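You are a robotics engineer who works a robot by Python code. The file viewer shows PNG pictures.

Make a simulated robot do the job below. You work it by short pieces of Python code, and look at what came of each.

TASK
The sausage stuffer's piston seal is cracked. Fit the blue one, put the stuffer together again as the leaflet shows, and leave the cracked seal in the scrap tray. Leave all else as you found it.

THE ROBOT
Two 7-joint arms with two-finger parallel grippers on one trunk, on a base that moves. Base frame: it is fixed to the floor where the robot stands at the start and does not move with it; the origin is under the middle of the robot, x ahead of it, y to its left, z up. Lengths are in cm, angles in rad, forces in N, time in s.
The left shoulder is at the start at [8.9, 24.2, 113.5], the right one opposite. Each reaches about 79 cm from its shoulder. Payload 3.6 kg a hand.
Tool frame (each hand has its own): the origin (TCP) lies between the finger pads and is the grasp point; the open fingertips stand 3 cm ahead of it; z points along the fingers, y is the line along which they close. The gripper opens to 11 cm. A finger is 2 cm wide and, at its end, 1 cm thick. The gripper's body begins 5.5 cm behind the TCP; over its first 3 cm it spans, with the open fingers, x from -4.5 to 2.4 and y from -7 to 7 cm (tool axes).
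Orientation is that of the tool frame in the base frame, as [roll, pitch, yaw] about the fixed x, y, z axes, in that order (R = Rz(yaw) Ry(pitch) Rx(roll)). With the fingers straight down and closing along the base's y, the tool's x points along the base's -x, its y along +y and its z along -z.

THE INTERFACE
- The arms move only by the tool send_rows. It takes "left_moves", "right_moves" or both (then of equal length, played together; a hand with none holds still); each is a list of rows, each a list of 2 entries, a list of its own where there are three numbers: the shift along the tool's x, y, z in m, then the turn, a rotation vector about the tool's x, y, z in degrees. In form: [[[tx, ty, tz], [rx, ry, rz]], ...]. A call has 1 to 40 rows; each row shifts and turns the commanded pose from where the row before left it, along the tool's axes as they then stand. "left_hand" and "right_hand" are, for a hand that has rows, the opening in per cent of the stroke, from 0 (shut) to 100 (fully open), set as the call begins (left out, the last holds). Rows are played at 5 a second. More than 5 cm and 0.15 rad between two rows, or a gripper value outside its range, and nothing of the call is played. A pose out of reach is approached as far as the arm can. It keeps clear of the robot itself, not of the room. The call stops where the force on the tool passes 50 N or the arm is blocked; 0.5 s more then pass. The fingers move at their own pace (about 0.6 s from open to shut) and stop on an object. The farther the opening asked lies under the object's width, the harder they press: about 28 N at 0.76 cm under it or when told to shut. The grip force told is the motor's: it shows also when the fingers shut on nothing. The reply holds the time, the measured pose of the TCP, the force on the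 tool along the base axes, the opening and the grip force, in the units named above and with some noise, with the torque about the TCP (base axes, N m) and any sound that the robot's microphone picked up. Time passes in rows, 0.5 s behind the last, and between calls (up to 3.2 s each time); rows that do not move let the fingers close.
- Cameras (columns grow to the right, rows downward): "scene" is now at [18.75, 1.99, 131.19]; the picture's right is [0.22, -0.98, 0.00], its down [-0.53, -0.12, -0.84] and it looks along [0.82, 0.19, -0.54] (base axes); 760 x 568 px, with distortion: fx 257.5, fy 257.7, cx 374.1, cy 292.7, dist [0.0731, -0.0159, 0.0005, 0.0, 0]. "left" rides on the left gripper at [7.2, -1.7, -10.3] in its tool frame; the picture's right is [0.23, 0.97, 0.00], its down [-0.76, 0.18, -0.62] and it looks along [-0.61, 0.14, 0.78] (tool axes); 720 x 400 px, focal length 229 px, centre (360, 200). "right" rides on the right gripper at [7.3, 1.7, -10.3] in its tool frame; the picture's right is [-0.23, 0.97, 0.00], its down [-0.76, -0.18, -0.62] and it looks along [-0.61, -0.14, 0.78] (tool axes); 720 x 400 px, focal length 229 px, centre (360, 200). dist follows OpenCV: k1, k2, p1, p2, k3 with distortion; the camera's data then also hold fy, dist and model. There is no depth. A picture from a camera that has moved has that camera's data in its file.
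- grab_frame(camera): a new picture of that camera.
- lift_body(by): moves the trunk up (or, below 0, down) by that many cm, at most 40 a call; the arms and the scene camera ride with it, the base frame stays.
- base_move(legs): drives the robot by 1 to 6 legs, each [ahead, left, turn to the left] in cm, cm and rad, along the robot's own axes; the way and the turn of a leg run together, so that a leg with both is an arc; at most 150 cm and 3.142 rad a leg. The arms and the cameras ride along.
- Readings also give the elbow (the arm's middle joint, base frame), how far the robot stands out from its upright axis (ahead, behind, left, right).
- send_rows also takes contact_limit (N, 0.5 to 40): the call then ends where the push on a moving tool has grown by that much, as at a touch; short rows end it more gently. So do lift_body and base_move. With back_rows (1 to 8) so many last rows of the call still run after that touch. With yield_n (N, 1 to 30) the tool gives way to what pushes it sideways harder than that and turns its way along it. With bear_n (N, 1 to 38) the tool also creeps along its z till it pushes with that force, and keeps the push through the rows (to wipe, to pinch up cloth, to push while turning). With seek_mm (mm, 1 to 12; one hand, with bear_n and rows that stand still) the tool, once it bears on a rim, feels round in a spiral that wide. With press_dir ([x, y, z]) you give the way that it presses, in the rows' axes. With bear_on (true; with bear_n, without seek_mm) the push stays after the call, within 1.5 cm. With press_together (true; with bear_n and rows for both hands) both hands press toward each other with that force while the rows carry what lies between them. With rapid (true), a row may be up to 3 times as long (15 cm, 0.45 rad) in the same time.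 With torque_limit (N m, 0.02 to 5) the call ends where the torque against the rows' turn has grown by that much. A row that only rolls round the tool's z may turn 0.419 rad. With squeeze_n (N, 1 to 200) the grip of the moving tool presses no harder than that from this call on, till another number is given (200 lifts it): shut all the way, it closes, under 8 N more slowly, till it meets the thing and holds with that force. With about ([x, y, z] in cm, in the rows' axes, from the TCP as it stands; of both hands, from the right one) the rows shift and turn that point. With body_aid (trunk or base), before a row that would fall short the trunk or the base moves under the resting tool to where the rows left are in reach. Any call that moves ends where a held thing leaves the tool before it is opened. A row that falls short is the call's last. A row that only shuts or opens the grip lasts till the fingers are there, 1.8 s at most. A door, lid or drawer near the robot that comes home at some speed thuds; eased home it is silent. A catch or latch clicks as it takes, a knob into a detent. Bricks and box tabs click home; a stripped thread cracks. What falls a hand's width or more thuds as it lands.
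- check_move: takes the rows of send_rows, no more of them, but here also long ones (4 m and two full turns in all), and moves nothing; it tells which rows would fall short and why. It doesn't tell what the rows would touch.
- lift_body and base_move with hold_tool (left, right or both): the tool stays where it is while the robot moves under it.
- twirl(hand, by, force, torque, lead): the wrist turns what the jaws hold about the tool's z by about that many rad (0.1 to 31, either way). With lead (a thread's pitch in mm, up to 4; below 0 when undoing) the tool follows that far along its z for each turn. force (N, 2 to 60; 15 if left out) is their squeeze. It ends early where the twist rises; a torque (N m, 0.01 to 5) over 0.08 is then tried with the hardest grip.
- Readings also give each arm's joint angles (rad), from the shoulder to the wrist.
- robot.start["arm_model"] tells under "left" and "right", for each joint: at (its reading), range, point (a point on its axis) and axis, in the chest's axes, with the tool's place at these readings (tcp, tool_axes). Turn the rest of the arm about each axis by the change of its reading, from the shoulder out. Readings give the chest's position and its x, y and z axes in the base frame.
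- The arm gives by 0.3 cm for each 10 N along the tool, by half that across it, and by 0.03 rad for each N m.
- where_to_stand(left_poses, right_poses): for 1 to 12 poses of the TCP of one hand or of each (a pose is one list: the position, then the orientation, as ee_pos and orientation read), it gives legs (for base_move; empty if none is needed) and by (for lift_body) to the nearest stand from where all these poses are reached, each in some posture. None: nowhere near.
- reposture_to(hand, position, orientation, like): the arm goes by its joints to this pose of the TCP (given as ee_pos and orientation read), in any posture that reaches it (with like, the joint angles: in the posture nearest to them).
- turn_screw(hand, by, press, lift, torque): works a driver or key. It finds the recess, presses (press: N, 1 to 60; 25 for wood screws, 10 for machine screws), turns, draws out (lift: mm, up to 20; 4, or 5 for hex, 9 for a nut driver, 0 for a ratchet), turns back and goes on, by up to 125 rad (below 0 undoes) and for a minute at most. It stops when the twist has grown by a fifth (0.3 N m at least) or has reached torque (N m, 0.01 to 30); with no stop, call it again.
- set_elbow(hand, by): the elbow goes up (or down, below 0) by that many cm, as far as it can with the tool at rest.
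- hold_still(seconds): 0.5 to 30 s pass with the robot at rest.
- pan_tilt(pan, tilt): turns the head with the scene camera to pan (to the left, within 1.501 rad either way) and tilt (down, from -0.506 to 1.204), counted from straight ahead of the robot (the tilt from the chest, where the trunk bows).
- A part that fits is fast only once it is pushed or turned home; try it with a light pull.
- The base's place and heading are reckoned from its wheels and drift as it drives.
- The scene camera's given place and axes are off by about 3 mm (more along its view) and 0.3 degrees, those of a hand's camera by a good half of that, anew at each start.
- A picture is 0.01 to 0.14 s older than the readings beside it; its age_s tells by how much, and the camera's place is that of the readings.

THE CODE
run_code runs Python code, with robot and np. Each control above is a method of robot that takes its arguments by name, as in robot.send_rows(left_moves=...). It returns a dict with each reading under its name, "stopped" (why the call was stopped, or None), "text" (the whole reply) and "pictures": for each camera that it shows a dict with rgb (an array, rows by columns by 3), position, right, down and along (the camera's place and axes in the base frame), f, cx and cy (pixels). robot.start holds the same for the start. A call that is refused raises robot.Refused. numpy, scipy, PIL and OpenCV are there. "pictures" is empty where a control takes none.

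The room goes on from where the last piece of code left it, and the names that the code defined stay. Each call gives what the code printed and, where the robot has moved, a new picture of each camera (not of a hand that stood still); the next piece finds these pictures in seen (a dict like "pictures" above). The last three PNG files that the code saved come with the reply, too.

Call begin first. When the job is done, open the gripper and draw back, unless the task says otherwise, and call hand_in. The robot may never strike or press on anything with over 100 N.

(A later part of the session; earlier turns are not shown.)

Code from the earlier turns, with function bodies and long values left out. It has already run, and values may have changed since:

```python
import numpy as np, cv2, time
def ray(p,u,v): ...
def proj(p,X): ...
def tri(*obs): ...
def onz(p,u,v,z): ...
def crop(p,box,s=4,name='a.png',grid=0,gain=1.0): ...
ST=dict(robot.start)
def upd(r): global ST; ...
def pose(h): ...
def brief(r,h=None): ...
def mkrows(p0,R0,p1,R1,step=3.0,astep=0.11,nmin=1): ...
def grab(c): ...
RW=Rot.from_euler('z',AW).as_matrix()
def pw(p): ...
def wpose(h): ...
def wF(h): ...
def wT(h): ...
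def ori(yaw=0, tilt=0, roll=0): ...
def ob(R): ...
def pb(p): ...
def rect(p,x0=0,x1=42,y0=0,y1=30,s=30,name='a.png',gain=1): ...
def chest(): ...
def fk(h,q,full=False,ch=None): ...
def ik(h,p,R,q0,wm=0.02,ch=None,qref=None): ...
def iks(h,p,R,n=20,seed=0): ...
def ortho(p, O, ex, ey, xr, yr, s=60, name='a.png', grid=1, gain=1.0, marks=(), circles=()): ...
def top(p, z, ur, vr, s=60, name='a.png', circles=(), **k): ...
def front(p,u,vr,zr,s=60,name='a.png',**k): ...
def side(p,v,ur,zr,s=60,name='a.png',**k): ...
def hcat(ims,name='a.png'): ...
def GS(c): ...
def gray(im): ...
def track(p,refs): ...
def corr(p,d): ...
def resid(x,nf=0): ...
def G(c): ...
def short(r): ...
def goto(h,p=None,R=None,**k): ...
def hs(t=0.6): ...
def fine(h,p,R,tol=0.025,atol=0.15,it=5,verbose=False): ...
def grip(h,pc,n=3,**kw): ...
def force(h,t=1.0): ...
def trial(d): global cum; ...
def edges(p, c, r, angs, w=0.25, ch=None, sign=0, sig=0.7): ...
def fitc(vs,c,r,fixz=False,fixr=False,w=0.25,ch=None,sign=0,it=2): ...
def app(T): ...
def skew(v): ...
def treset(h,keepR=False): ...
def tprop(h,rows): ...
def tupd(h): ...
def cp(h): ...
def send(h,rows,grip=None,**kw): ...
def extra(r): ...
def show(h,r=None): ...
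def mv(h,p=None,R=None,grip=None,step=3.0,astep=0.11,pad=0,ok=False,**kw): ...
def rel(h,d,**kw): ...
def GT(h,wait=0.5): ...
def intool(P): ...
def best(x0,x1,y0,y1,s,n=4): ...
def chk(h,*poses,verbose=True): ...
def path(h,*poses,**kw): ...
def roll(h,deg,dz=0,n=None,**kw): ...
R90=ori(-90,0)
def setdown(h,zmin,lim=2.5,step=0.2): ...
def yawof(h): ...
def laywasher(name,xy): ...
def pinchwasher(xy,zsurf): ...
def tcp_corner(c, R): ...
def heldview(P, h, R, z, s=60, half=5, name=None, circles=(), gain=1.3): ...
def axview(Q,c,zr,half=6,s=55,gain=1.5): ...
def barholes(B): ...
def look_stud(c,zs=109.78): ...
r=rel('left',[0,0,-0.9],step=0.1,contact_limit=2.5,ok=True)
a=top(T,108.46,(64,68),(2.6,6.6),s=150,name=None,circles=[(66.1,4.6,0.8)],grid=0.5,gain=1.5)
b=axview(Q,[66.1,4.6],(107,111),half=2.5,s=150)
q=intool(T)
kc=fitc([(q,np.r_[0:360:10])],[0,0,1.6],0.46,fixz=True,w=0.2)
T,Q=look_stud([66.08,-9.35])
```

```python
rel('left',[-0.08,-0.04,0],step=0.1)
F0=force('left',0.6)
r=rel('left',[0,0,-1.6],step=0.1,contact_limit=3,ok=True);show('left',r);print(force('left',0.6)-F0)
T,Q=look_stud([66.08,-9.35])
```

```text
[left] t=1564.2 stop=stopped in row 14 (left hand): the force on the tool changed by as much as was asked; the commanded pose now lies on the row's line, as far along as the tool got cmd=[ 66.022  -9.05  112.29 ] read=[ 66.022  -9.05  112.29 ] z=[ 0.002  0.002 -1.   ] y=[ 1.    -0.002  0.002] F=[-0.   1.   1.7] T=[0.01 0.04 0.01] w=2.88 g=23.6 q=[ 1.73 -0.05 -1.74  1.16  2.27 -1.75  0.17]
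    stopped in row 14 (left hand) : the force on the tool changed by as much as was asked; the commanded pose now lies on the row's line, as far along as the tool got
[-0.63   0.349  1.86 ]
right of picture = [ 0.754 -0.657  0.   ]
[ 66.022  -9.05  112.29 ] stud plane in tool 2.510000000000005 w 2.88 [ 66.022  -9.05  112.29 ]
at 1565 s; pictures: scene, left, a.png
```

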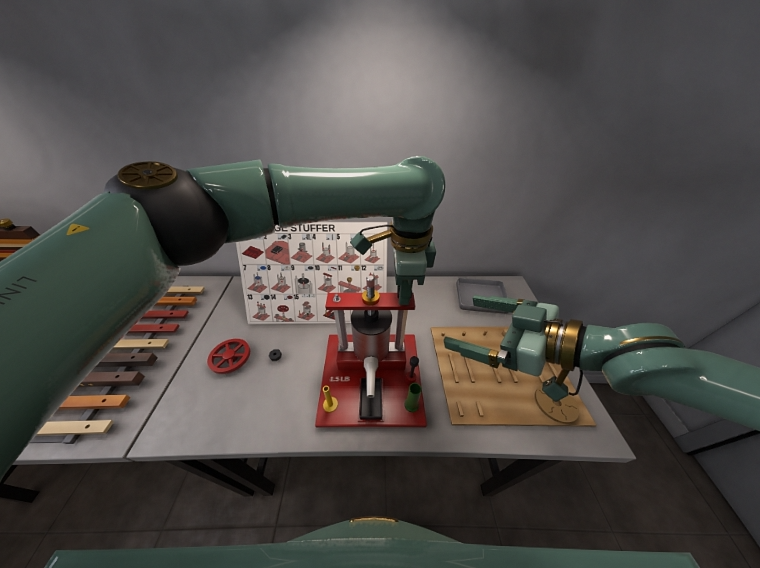

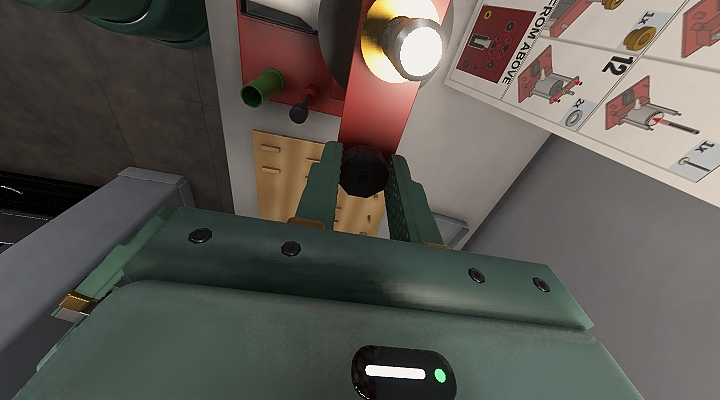

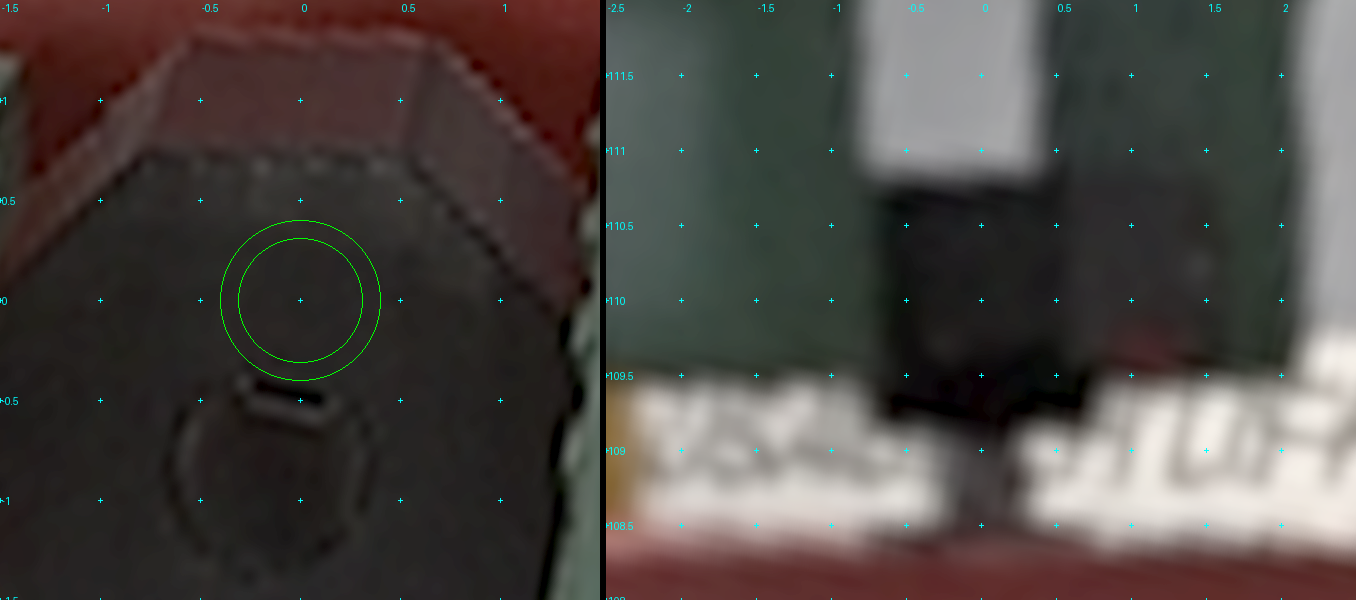

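```python
grip('left',42,4)
rel('left',[0,-0.28,0.0],step=0.15)
T=GT('left');q=intool(T)
top(q,1.6,(-2.2,2.2),(-2.2,2.2),s=150,name='b.png',circles=[(0,0,0.46),(0,0,1.5)],grid=0.5,gain=2.5)
kc=fitc([(q,np.r_[0:360:10])],[0,0,1.6],0.46,fixz=True,w=0.2);print(kc,cp('left')[0],yawof('left'))
```

```text
(array([-0.162,  0.092,  1.6  ]), 0.409, 0.017, 36) [ 66.018  -9.325 112.287] -90.04295611042802
at 1568 s; pictures: scene, left, b.png
```

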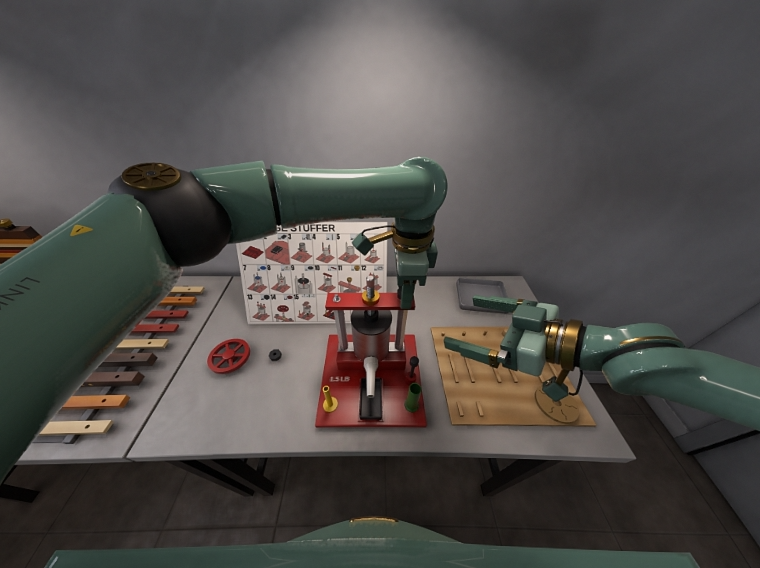

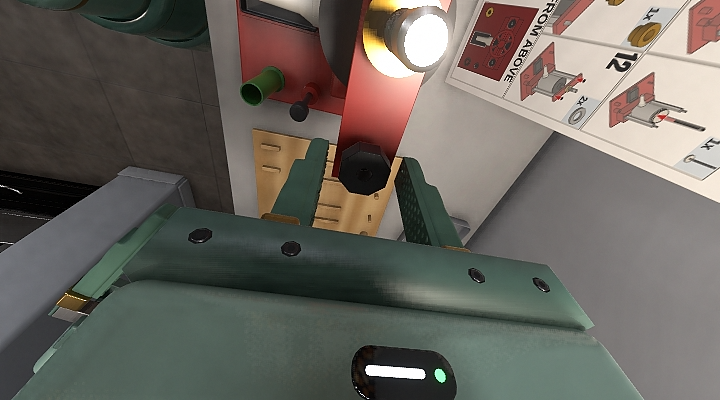

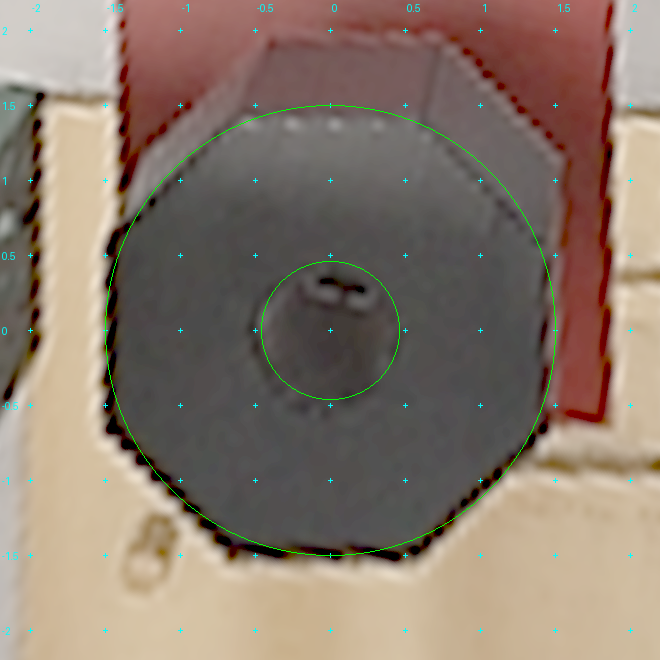

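```python
def stroke(xy,z,y0=45,deg=180,tl=0.2,dz=0.09,sq=25):
    grip('left',42,3)
    d=yawof('left')
    if d>100: d-=360
    n=int(np.ceil(abs(y0-d)/12))
    if n: roll('left',-(y0-d),n=n)
    mv('left',[*xy,z],ori(y0,0),step=0.3)
    grip('left',0,6,squeeze_n=sq);w=ST['left_gripper_width'];f0=force('left',0.5)
    r=roll('left',deg,dz=dz,n=int(np.ceil(deg/7.5)),torque_limit=tl)
    st=r['stopped'];r2=hs(0.5)
    print('z',z,'w',w,'F0',f0.round(1),'-> yaw',round(yawof('left'),1),'pos',wpose('left')[0],'F',(RW.T@np.array(r2['left_mean force'])).round(1),'T',wT('left') if False else r2.get('left_torque'),st)
    return r
print([k for k in ST.keys() if k.startswith('left')])
CK=[66.04,-9.37]
r=stroke(CK,112.3);show('left',r)
r=stroke(CK,112.24);show('left',r)
Q=GT('right');axview(Q,[66.08,-9.35],(108,112),half=2.5,s=150).save('a.png')
```

```text
['left_ee_pos', 'left_orientation', 'left_contact_force', 'left_wrist_torque', 'left_gripper_width', 'left_finger_force', 'left_joint angles', 'left_elbow', "left joints allow a turn about the tool's z of", 'left hand out of reach, approached as far as the arm can', 'left_mean force']
z 112.3 w 2.88 F0 [ 1.1  0.8 -0.2] -> yaw -135.0 pos [ 66.092  -9.359 112.31 ] F [ 2.5  0.1 -2.4] T None None
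[left] t=1580.3 stop=None cmd=[ 66.048  -9.359 112.22 ] read=[ 66.092  -9.359 112.31 ] z=[ 0.003  0.    -1.   ] y=[ 0.707 -0.707  0.002] F=[ 2.4 -0.1 -1.7] T=[-0.01 -0.08 -0.04] w=2.88 g=24.0 q=[ 1.54 -0.05 -1.45  1.16  2.12 -2.02 -0.48]
z 112.24 w 2.86 F0 [-1.8  1.1  0.4] -> yaw -135.0 pos [ 66.126  -9.275 112.11 ] F [2.3 1.9 0.2] T None None
[left] t=1593.6 stop=None cmd=[ 66.028  -9.377 112.151] read=[ 66.126  -9.275 112.11 ] z=[ 0.004  0.005 -1.   ] y=[ 0.703 -0.711 -0.001] F=[ 2.2  2.5 -0.9] T=[0.02 0.01 0.09] w=2.86 g=23.5 q=[ 1.53 -0.06 -1.45  1.15  2.1  -2.02 -0.49]
right of picture = [ 0.754 -0.657  0.   ]
at 1594 s; pictures: scene, left, a.png
```

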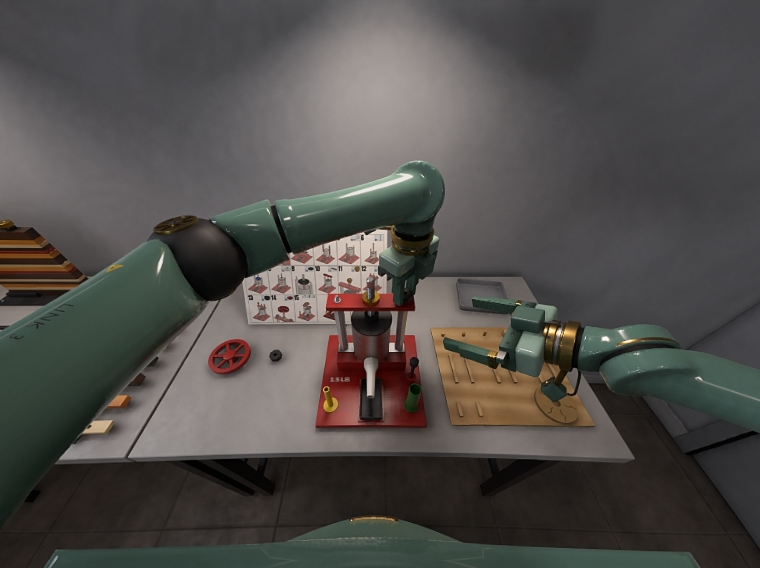

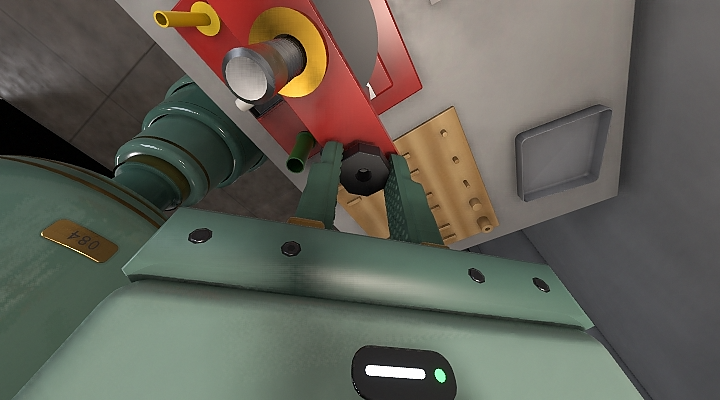

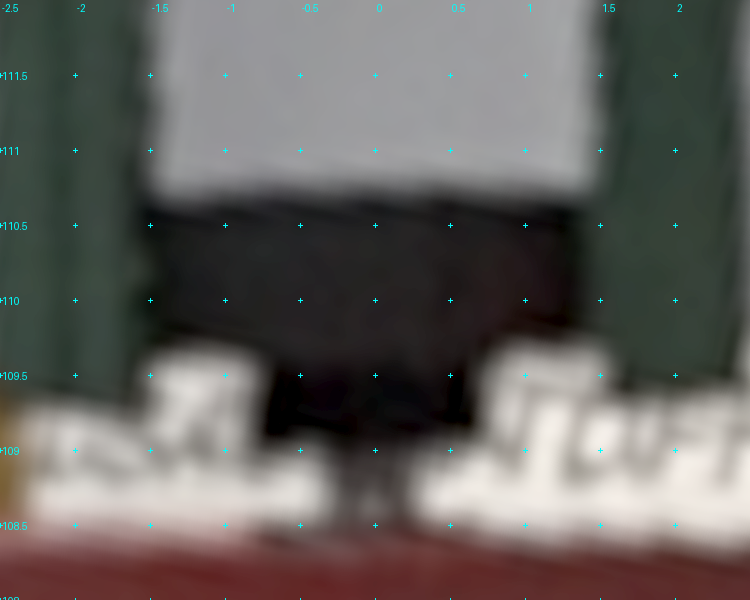

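```python
z=112.18
for i in range(5):
    r=stroke(CK,z,dz=0.07);show('left',r);z-=0.0625
    if r['stopped']: break
Q=GT('right');axview(Q,[66.08,-9.35],(108,112),half=2.5,s=150).save('a.png')
```

```text
z 112.18 w 2.86 F0 [-1.   1.   1.1] -> yaw -135.0 pos [ 65.984  -9.34  112.26 ] F [-1.   0.9  1.2] T None None
[left] t=1607.1 stop=None cmd=[ 66.04   -9.362 112.132] read=[ 65.984  -9.34  112.26 ] z=[-0.    -0.001 -1.   ] y=[ 0.708 -0.707  0.   ] F=[-1.   0.3  0.3] T=[ 0.03  0.04 -0.08] w=2.86 g=23.9 q=[ 1.52 -0.06 -1.44  1.15  2.1  -2.04 -0.48]
z 112.1175 w 2.89 F0 [-0.3  0.6  1.3] -> yaw -135.0 pos [ 66.099  -9.299 112.16 ] F [ 2.9  2.1 -0. ] T None None
[left] t=1620.3 stop=None cmd=[ 66.044  -9.368 112.066] read=[ 66.099  -9.299 112.16 ] z=[-0.001  0.001 -1.   ] y=[ 0.703 -0.711 -0.002] F=[3.  1.2 0.1] T=[-0.01 -0.01  0.04] w=2.89 g=22.6 q=[ 1.51 -0.06 -1.42  1.15  2.08 -2.04 -0.48]
z 112.055 w 2.91 F0 [ 1.9 -0.   1.7] -> yaw -135.0 pos [ 66.064  -9.351 112.21 ] F [ 1.8 -0.3  0.2] T None None
[left] t=1633.4 stop=None cmd=[ 66.041  -9.368 112.004] read=[ 66.064  -9.351 112.21 ] z=[-0.001 -0.002 -1.   ] y=[ 0.705 -0.71   0.001] F=[ 2.1 -0.  -0.2] T=[ 0.08  0.03 -0.02] w=2.91 g=22.8 q=[ 1.52 -0.06 -1.44  1.15  2.1  -2.04 -0.48]
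z 111.9925 w 2.87 F0 [ 1.9 -2.3 -0. ] -> yaw -135.1 pos [ 66.007  -9.18  112.11 ] F [ 1.   2.3 -0.4] T None None
[left] t=1646.3 stop=None cmd=[ 66.031  -9.359 111.95 ] read=[ 66.007  -9.18  112.11 ] z=[-0.002  0.003 -1.   ] y=[ 0.703 -0.712 -0.004] F=[ 0.2  3.  -0.5] T=[ 0.21  0.01 -0.01] w=2.87 g=24.5 q=[ 1.5  -0.06 -1.42  1.14  2.08 -2.04 -0.49]
z 111.93 w 2.86 F0 [-1.1  0.8  1.1] -> yaw -135.0 pos [ 66.018  -9.329 112.23 ] F [1.  3.6 0. ] T None None
[left] t=1659.2 stop=None cmd=[ 66.038  -9.369 111.873] read=[ 66.018  -9.329 112.23 ] z=[ 0.002  0.003 -1.   ] y=[ 0.705 -0.71  -0.001] F=[ 0.6  3.4 -0.5] T=[ 0.05 -0.    0.05] w=2.86 g=24.0 q=[ 1.5  -0.06 -1.42  1.14  2.08 -2.05 -0.48]
right of picture = [ 0.754 -0.657  0.   ]
at 1660 s; pictures: scene, a.png
```

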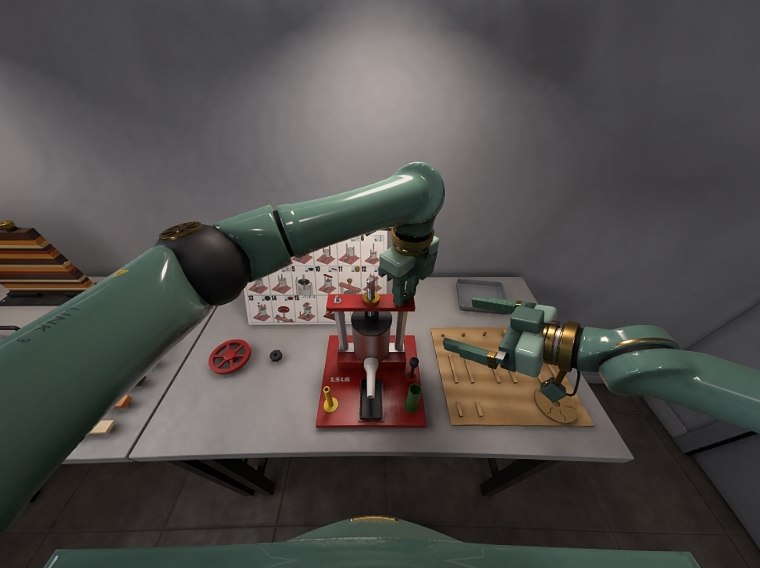

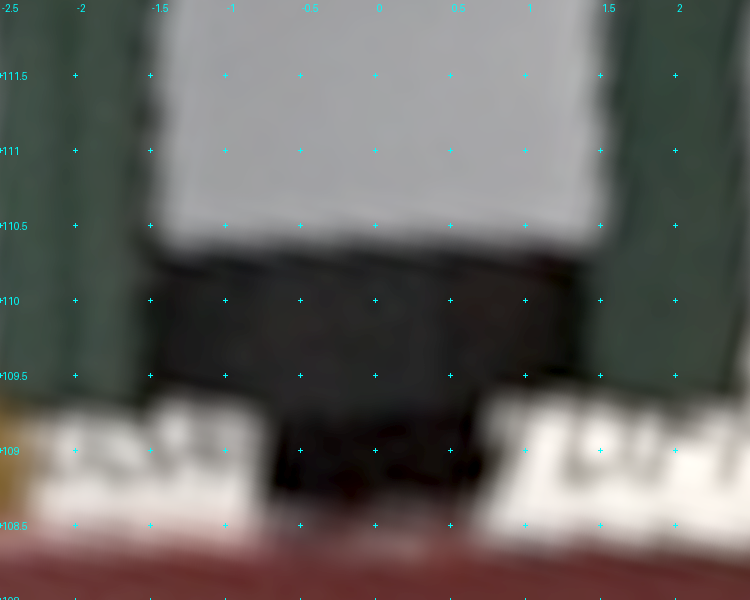

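```python
treset('left')
for i in range(3):
    r=stroke(CK,111.9,dz=0.07,tl=0.25,sq=40);show('left',r)
    if r['stopped']: break
Q=GT('right');axview(Q,[66.08,-9.35],(108,112),half=2.5,s=150).save('a.png')
```

```text
z 111.9 w 2.87 F0 [-0.4 -0.3  1.3] -> yaw -134.8 pos [ 66.004  -9.418 111.91 ] F [ 1.2  0.4 -0.1] T None None
[left] t=1673.7 stop=None cmd=[ 66.031  -9.379 111.865] read=[ 66.004  -9.418 111.91 ] z=[ 0.    -0.003 -1.   ] y=[ 0.709 -0.705  0.003] F=[1.6 0.4 0.8] T=[-0.02 -0.03  0.07] w=2.87 g=27.9 q=[ 1.5  -0.06 -1.4   1.16  2.09 -2.07 -0.45]
z 111.9 w 2.89 F0 [-0.9  0.6  1.2] -> yaw 22.3 pos [ 66.092  -9.359 111.92 ] F [ 1.5  0.5 -0.2] T None stopped in row 4 (left hand): the torque grew by the amount asked; the commanded pose is now the measured one
[left] t=1683.0 stop=None cmd=[ 66.092  -9.359 111.92 ] read=[ 66.092  -9.359 111.92 ] z=[ 0.004  0.    -1.   ] y=[-0.38   0.925 -0.002] F=[ 2.5  1.2 -0.2] T=[-0.01 -0.02 -0.09] w=2.89 g=27.7 q=[ 1.81 -0.08 -1.88  1.16  2.36 -1.61  2.05]
    stopped in row 4 (left hand) : the torque grew by the amount asked; the commanded pose is now the measured one
right of picture = [ 0.754 -0.657  0.   ]
at 1683 s; pictures: scene, left, a.png
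```

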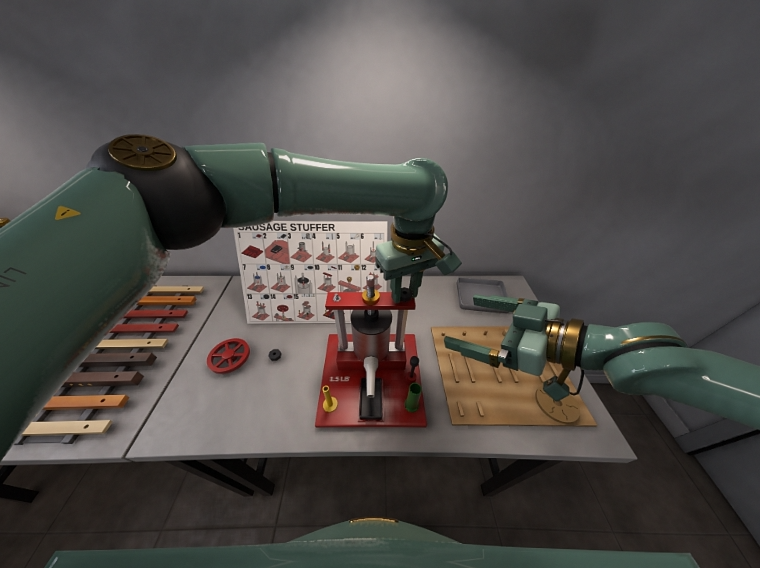

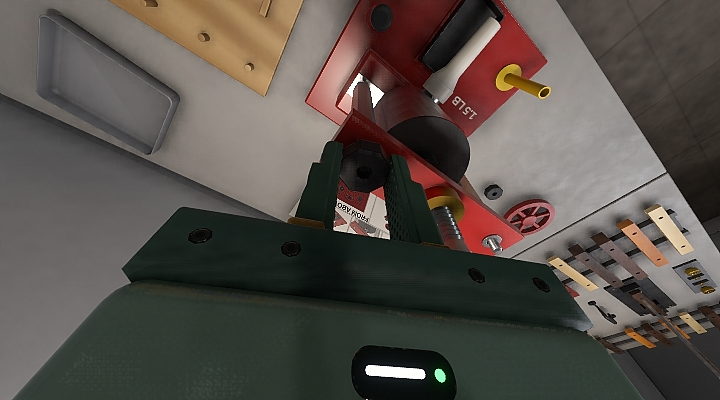

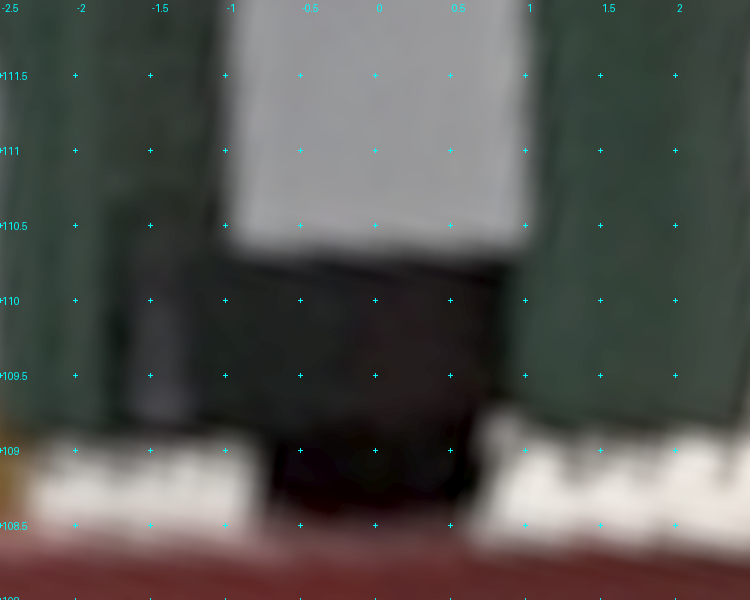

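```python
def tq(n=4):
    v=[]
    for i in range(n):
        r=hs(0.5);v.append(RW.T@np.array(r['left_wrist_torque']))
    return np.mean(v,0).round(3)
print(tq())
for i in range(8):
    r=roll('left',6,n=3,torque_limit=0.4)
    t=tq(2);print(round(yawof('left'),1),t,wT('left') if False else np.round(RW.T@np.array(r['left_wrist_torque']),2),r['left_gripper_width'],r['stopped']);extra(r)
    if r['stopped'] or abs(t[2])>0.3 or r['left_gripper_width']>3.0: break
```

```text
[ 0.003 -0.019 -0.04 ]
16.7 [ 0.014 -0.004  0.1  ] [-0.01 -0.03  0.26] 2.89 None
10.9 [ 0.003 -0.027  0.095] [ 0.02 -0.04  0.23] 2.89 None
5.0 [0.014 0.012 0.115] [-0.   -0.01  0.26] 2.89 None
-1.0 [ 0.005 -0.038  0.105] [ 0.03 -0.02  0.16] 2.89 None
-7.0 [-0.013 -0.028  0.13 ] [-0.04 -0.05  0.31] 2.89 None
-13.0 [-0.008 -0.029  0.1  ] [-0.02  0.03  0.32] 2.89 None
-19.0 [0.011 0.002 0.13 ] [ 0.01 -0.    0.24] 2.89 None
-25.0 [-0.046  0.002  0.13 ] [-0.02 -0.    0.29] 2.89 None
at 1704 s; pictures: scene, left
```

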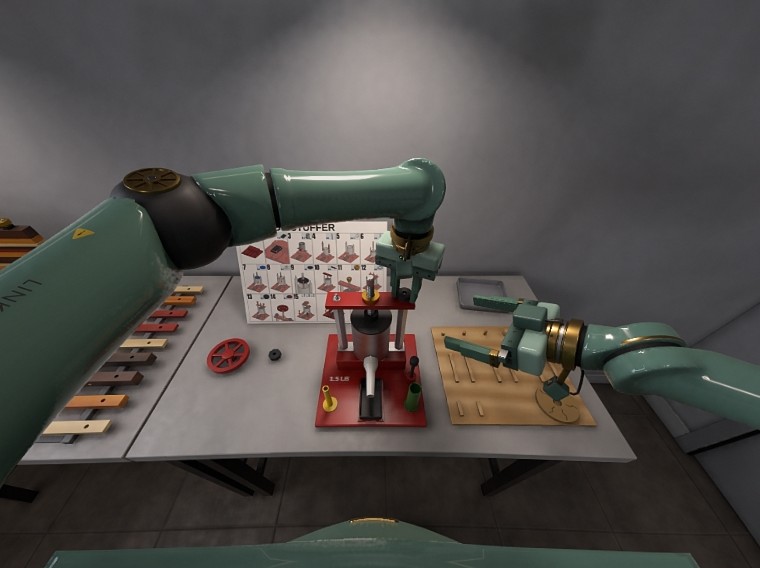

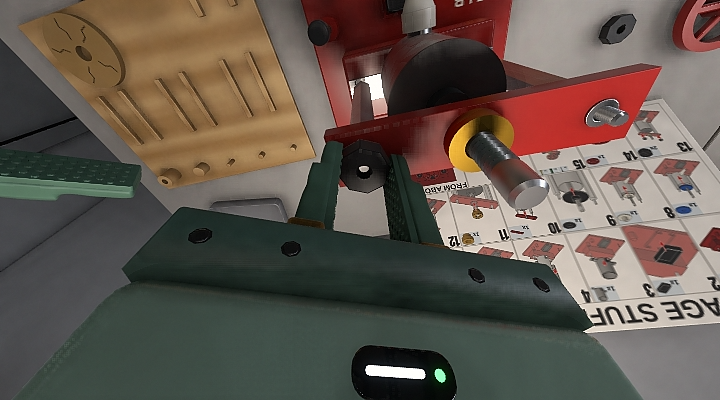

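```python
for i in range(10):
    r=roll('left',6,n=3,torque_limit=0.45)
    t=tq(1);t0=np.round(RW.T@np.array(r['left_wrist_torque']),2);print(round(yawof('left'),1),t,t0,r['left_gripper_width'],r['stopped']);extra(r)
    if r['stopped'] or abs(t0[2])>0.5 or r['left_gripper_width']>2.97: break
Q=GT('right');axview(Q,[66.08,-9.35],(108,112),half=2.5,s=150).save('a.png')
```

```text
-30.9 [0.027 0.024 0.18 ] [0.04 0.03 0.36] 2.89 None
-36.9 [-0.043  0.147  0.18 ] [-0.03  0.18  0.32] 2.89 None
-42.8 [-0.029  0.008  0.17 ] [ 0.04 -0.02  0.48] 2.89 None
-48.8 [-0.116  0.146  0.18 ] [-0.06  0.22  0.36] 2.89 None
-54.8 [0.001 0.041 0.21 ] [-0.05 -0.01  0.43] 2.89 None
-60.7 [-0.014  0.025  0.24 ] [-0.05  0.04  0.51] 2.89 None
right of picture = [ 0.753 -0.657  0.   ]
at 1714 s; pictures: scene, left, a.png
```

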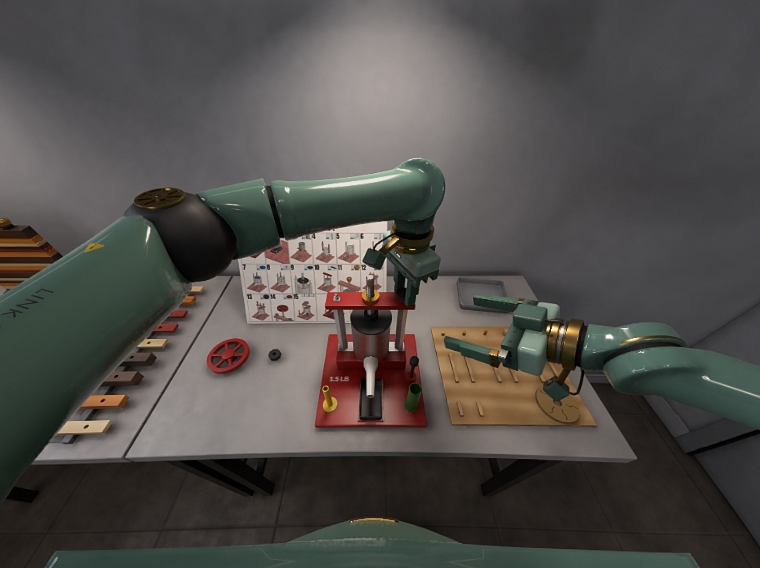

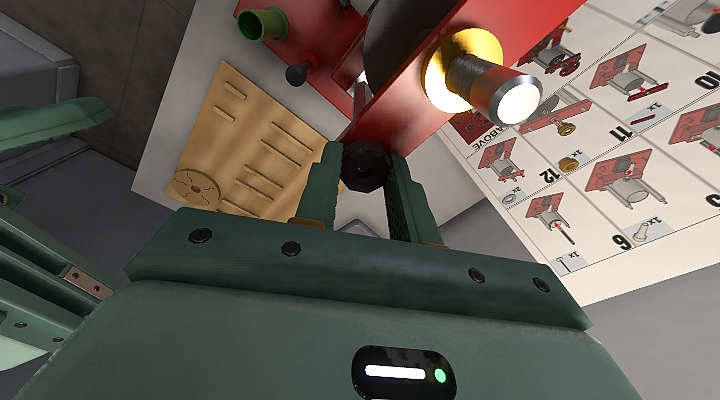

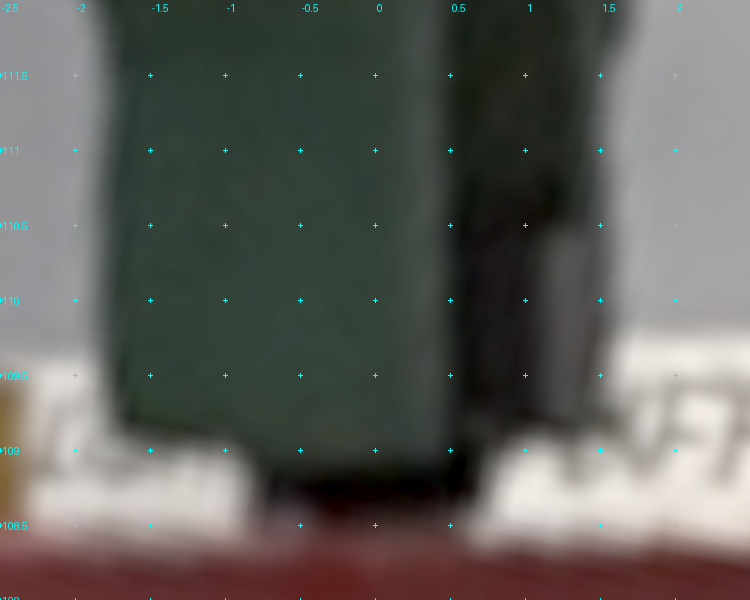

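```python
grip('left',45,4)
rel('left',[0,0,5],step=1.0)
path('left',([66.04,-9.37,120],R90),([67.03,23.97,120],R90),([67.03,23.97,90.5],R90))
T=GT('left')
top(T,85.75,(64.5,69.5),(21.5,26.5),s=120,name='b.png',circles=[(67.03,23.97,0.46),(67.03,23.97,1.5)],grid=0.5,gain=1.5)
kc=fitc([(T,np.r_[0:360:10])],[67.03,23.97,85.75],0.46,fixz=True,w=0.25);print(kc,cp('left')[0],wpose('left')[0])
```

```text
(array([66.959, 23.841, 85.75 ]), 0.473, 0.01, 36) [67.046 24.047 90.536] [67.08  24.116 90.62 ]
at 1724 s; pictures: scene, left, b.png
```

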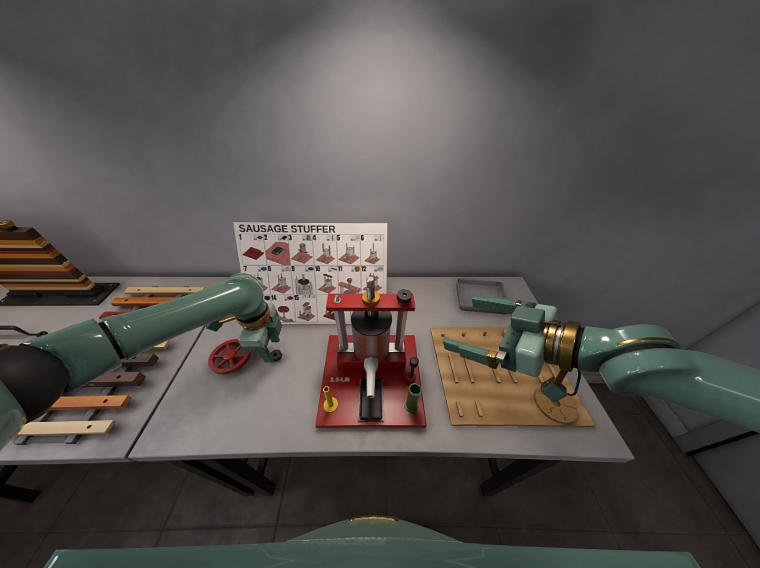

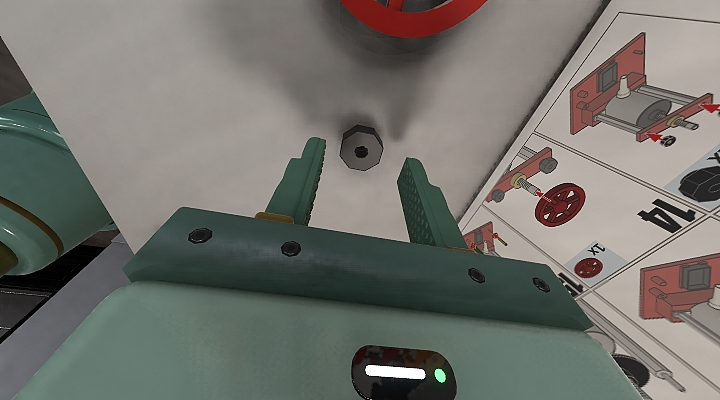

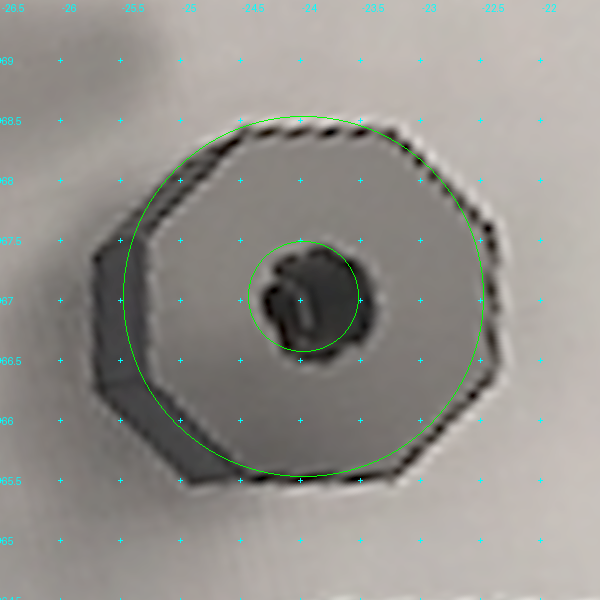

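```python
rel('left',[-0.09,-0.2,0],step=0.2)
rel('left',[0,0,-3.2],step=0.6)
grip('left',0,8,squeeze_n=25);show('left',hs(0.5))
rel('left',[0,0,3],step=0.6)
T=GT('left');q=intool(T)
top(q,1.6,(-2.2,2.2),(-2.2,2.2),s=150,name='b.png',circles=[(0,0,0.46),(0,0,1.5)],grid=0.5,gain=1.8)
kc=fitc([(q,np.r_[0:360:10])],[0,0,1.6],0.46,fixz=True,w=0.2);print(kc)
xy=np.array([66.07,4.65])-np.array([kc[0][1],kc[0][0]])
path('left',([67.0,23.9,117],R90),([*xy,117],R90),([*xy,114.0],R90),step=2.0)
T,Q=look_stud([66.1,4.6])
```

```text
[left] t=1729.0 stop=None cmd=[67.034 23.841 87.436] read=[67.06 23.78 87.54] z=[-0.001 -0.002 -1.   ] y=[ 1.    -0.009 -0.001] F=[-0.4  0.3  1. ] T=[ 0.03  0.01 -0.02] w=2.88 g=24.8 q=[ 0.99  0.65 -1.36  1.26  1.57 -1.48 -0.52]
    left_mean force : [-0.27, -0.09, 1.22]
    right_mean force : [0.19, 0.06, -0.17]
(array([ 0.214, -0.039,  1.6  ]), 0.467, 0.011, 36)
right of picture = [ 0.887 -0.461  0.   ]
[ 66.083   4.506 114.018] stud plane in tool 4.237854894933847 w 2.88 [ 66.062   4.666 114.02 ]
at 1738 s; pictures: scene, left, b.png, a.png
```

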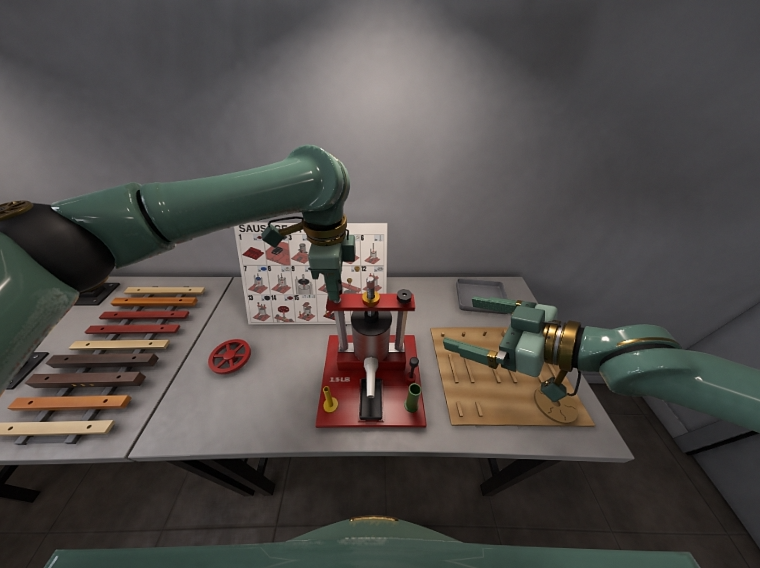

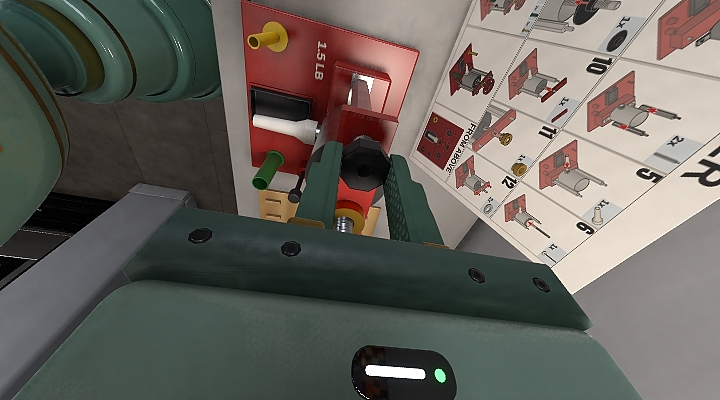

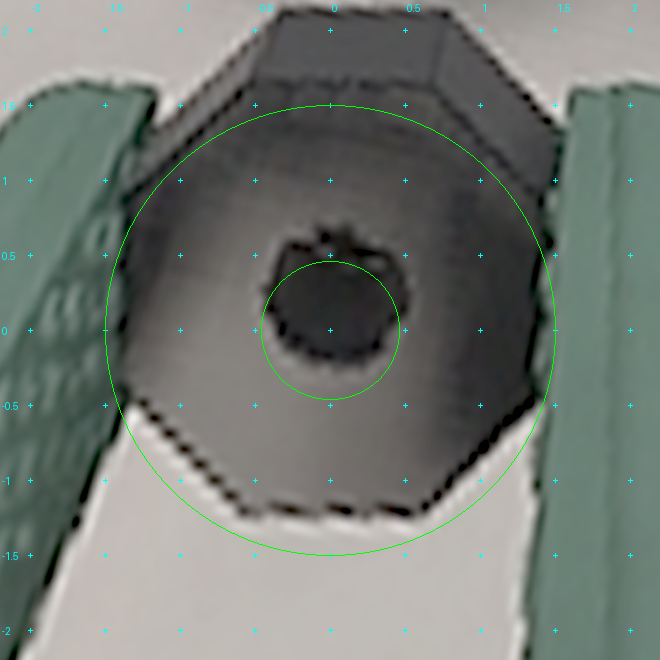

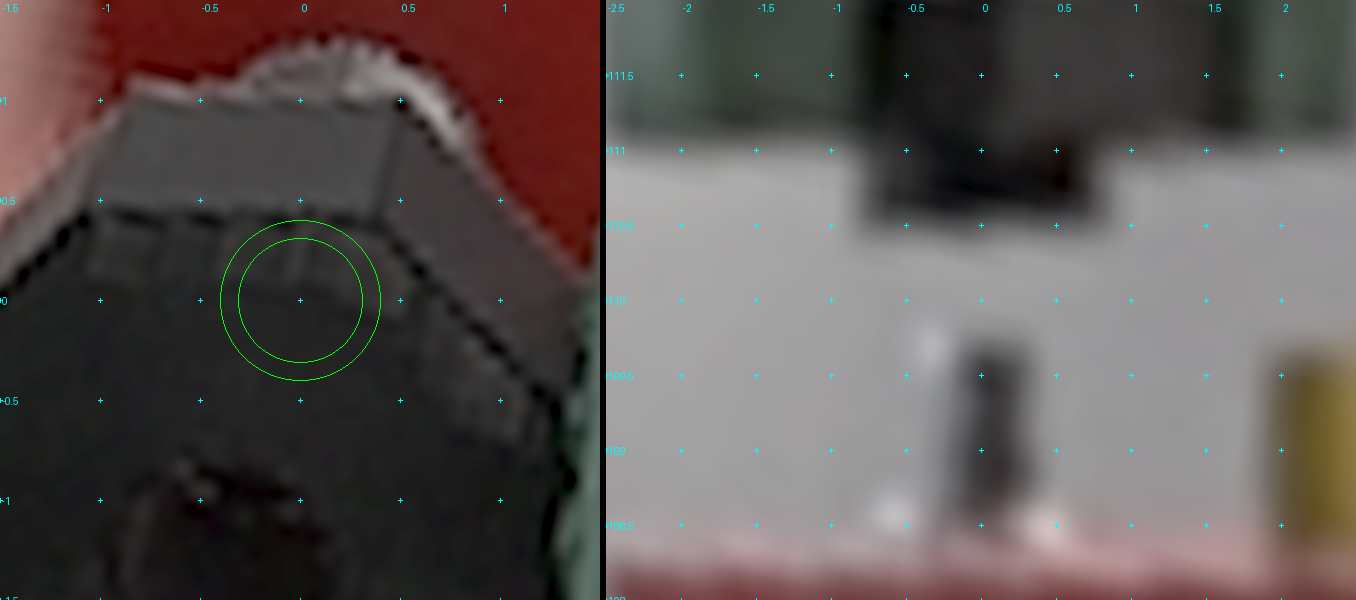

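```python
rel('left',[-0.05,-0.17,-0.45],step=0.2)
T,Q=look_stud([66.1,4.6])
```

```text
right of picture = [ 0.887 -0.461  0.   ]
[ 66.048   4.362 113.564] stud plane in tool 3.783879977070768 w 2.88 [ 66.089   4.461 113.55 ]
at 1739 s; pictures: scene, left, a.png
```

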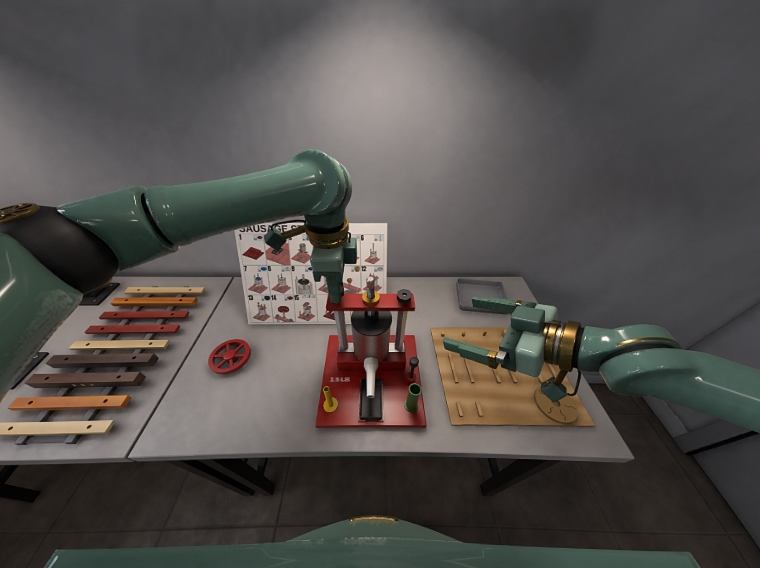

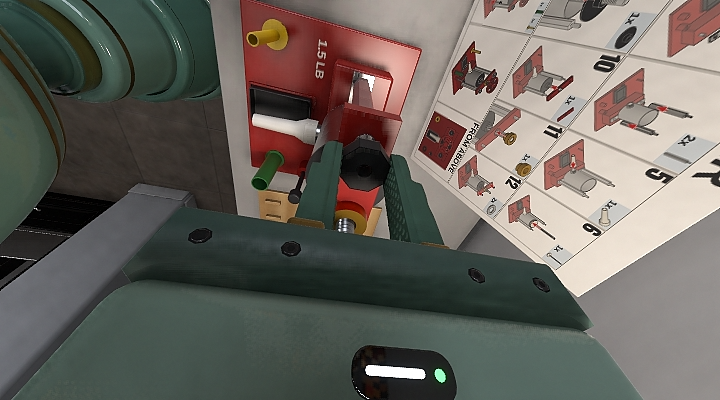

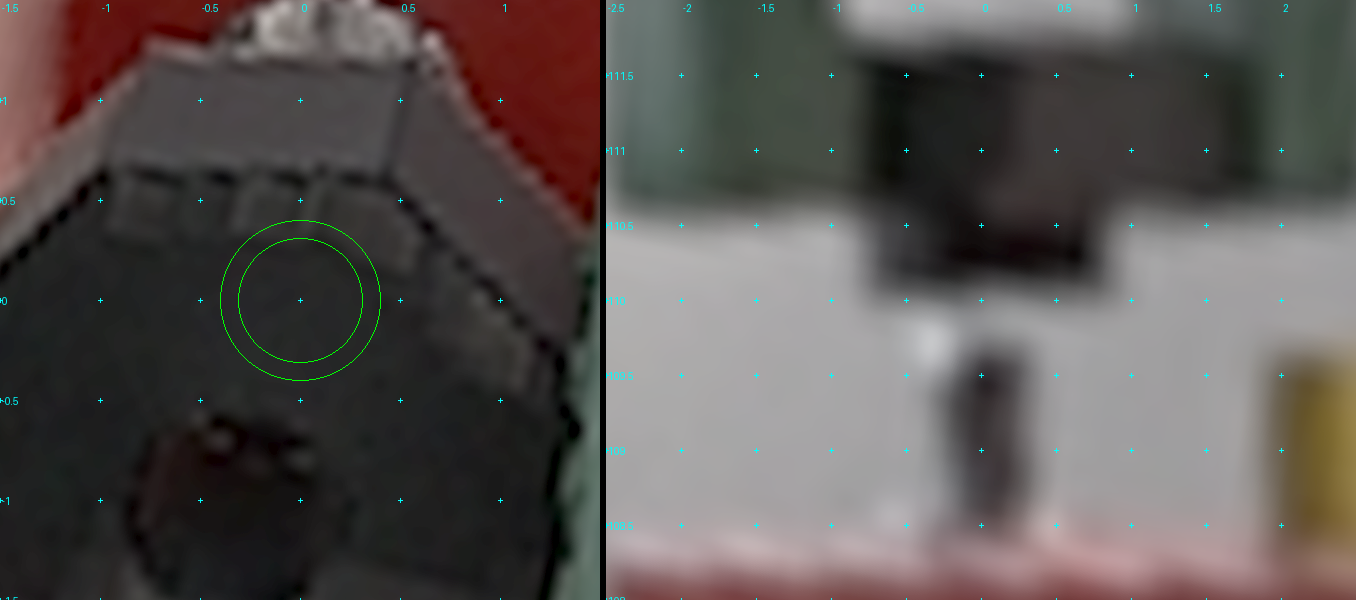

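```python
F0=force('left',0.6)
r=rel('left',[0,0.03,-1.6],step=0.1,contact_limit=3,ok=True);show('left',r);print(force('left',0.6)-F0)
T,Q=look_stud([66.1,4.6])
```

```text
[left] t=1741.3 stop=stopped in row 4 (left hand): the force on the tool changed by as much as was asked; the commanded pose now lies on the row's line, as far along as the tool got cmd=[ 66.1     4.313 113.29 ] read=[ 66.1     4.313 113.29 ] z=[ 0.003  0.002 -1.   ] y=[1.    0.    0.003] F=[-0.2  0.6  0.6] T=[ 0.05  0.01 -0.04] w=2.88 g=24.9 q=[ 1.57  0.37 -1.5   1.54  2.18 -1.99  0.26]
    stopped in row 4 (left hand) : the force on the tool changed by as much as was asked; the commanded pose now lies on the row's line, as far along as the tool got
[-0.571  0.944  0.37 ]
right of picture = [ 0.887 -0.461  0.   ]
[ 66.1     4.313 113.29 ] stud plane in tool 3.510000000000005 w 2.88 [ 66.007   4.276 113.36 ]
at 1742 s; pictures: scene, a.png
```

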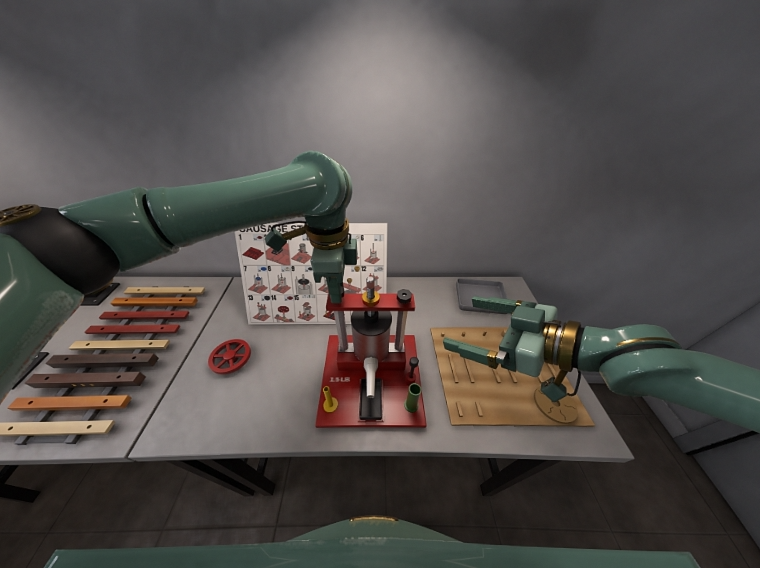

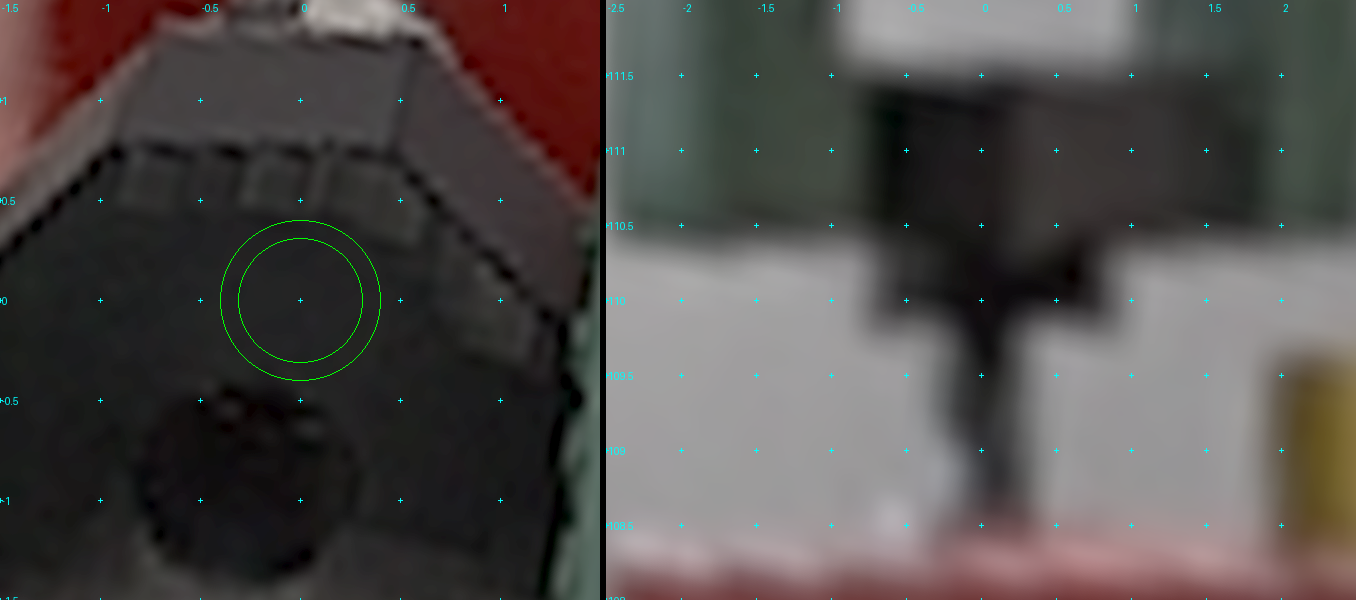

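```python
rel('left',[-0.05,0.12,0.05],step=0.1)
r=rel('left',[0,0,-1.4],step=0.1,contact_limit=3,ok=True);show('left',r);print(force('left',0.6)-F0)
T,Q=look_stud([66.1,4.6])
```

```text
[left] t=1744.6 stop=stopped in row 5 (left hand): the force on the tool changed by as much as was asked; the commanded pose now lies on the row's line, as far along as the tool got cmd=[ 65.994   4.456 113.29 ] read=[ 65.994   4.456 113.29 ] z=[ 0.004  0.002 -1.   ] y=[1.    0.    0.004] F=[ 1.1 -0.3 -0.4] T=[ 0.06 -0.03  0.01] w=2.88 g=24.6 q=[ 1.57  0.38 -1.5   1.55  2.18 -1.99  0.26]
    stopped in row 5 (left hand) : the force on the tool changed by as much as was asked; the commanded pose now lies on the row's line, as far along as the tool got
[0.086 0.578 0.36 ]
right of picture = [ 0.887 -0.461  0.   ]
[ 65.994   4.456 113.29 ] stud plane in tool 3.510000000000005 w 2.88 [ 65.991   4.446 113.3  ]
at 1746 s; pictures: scene, a.png
```

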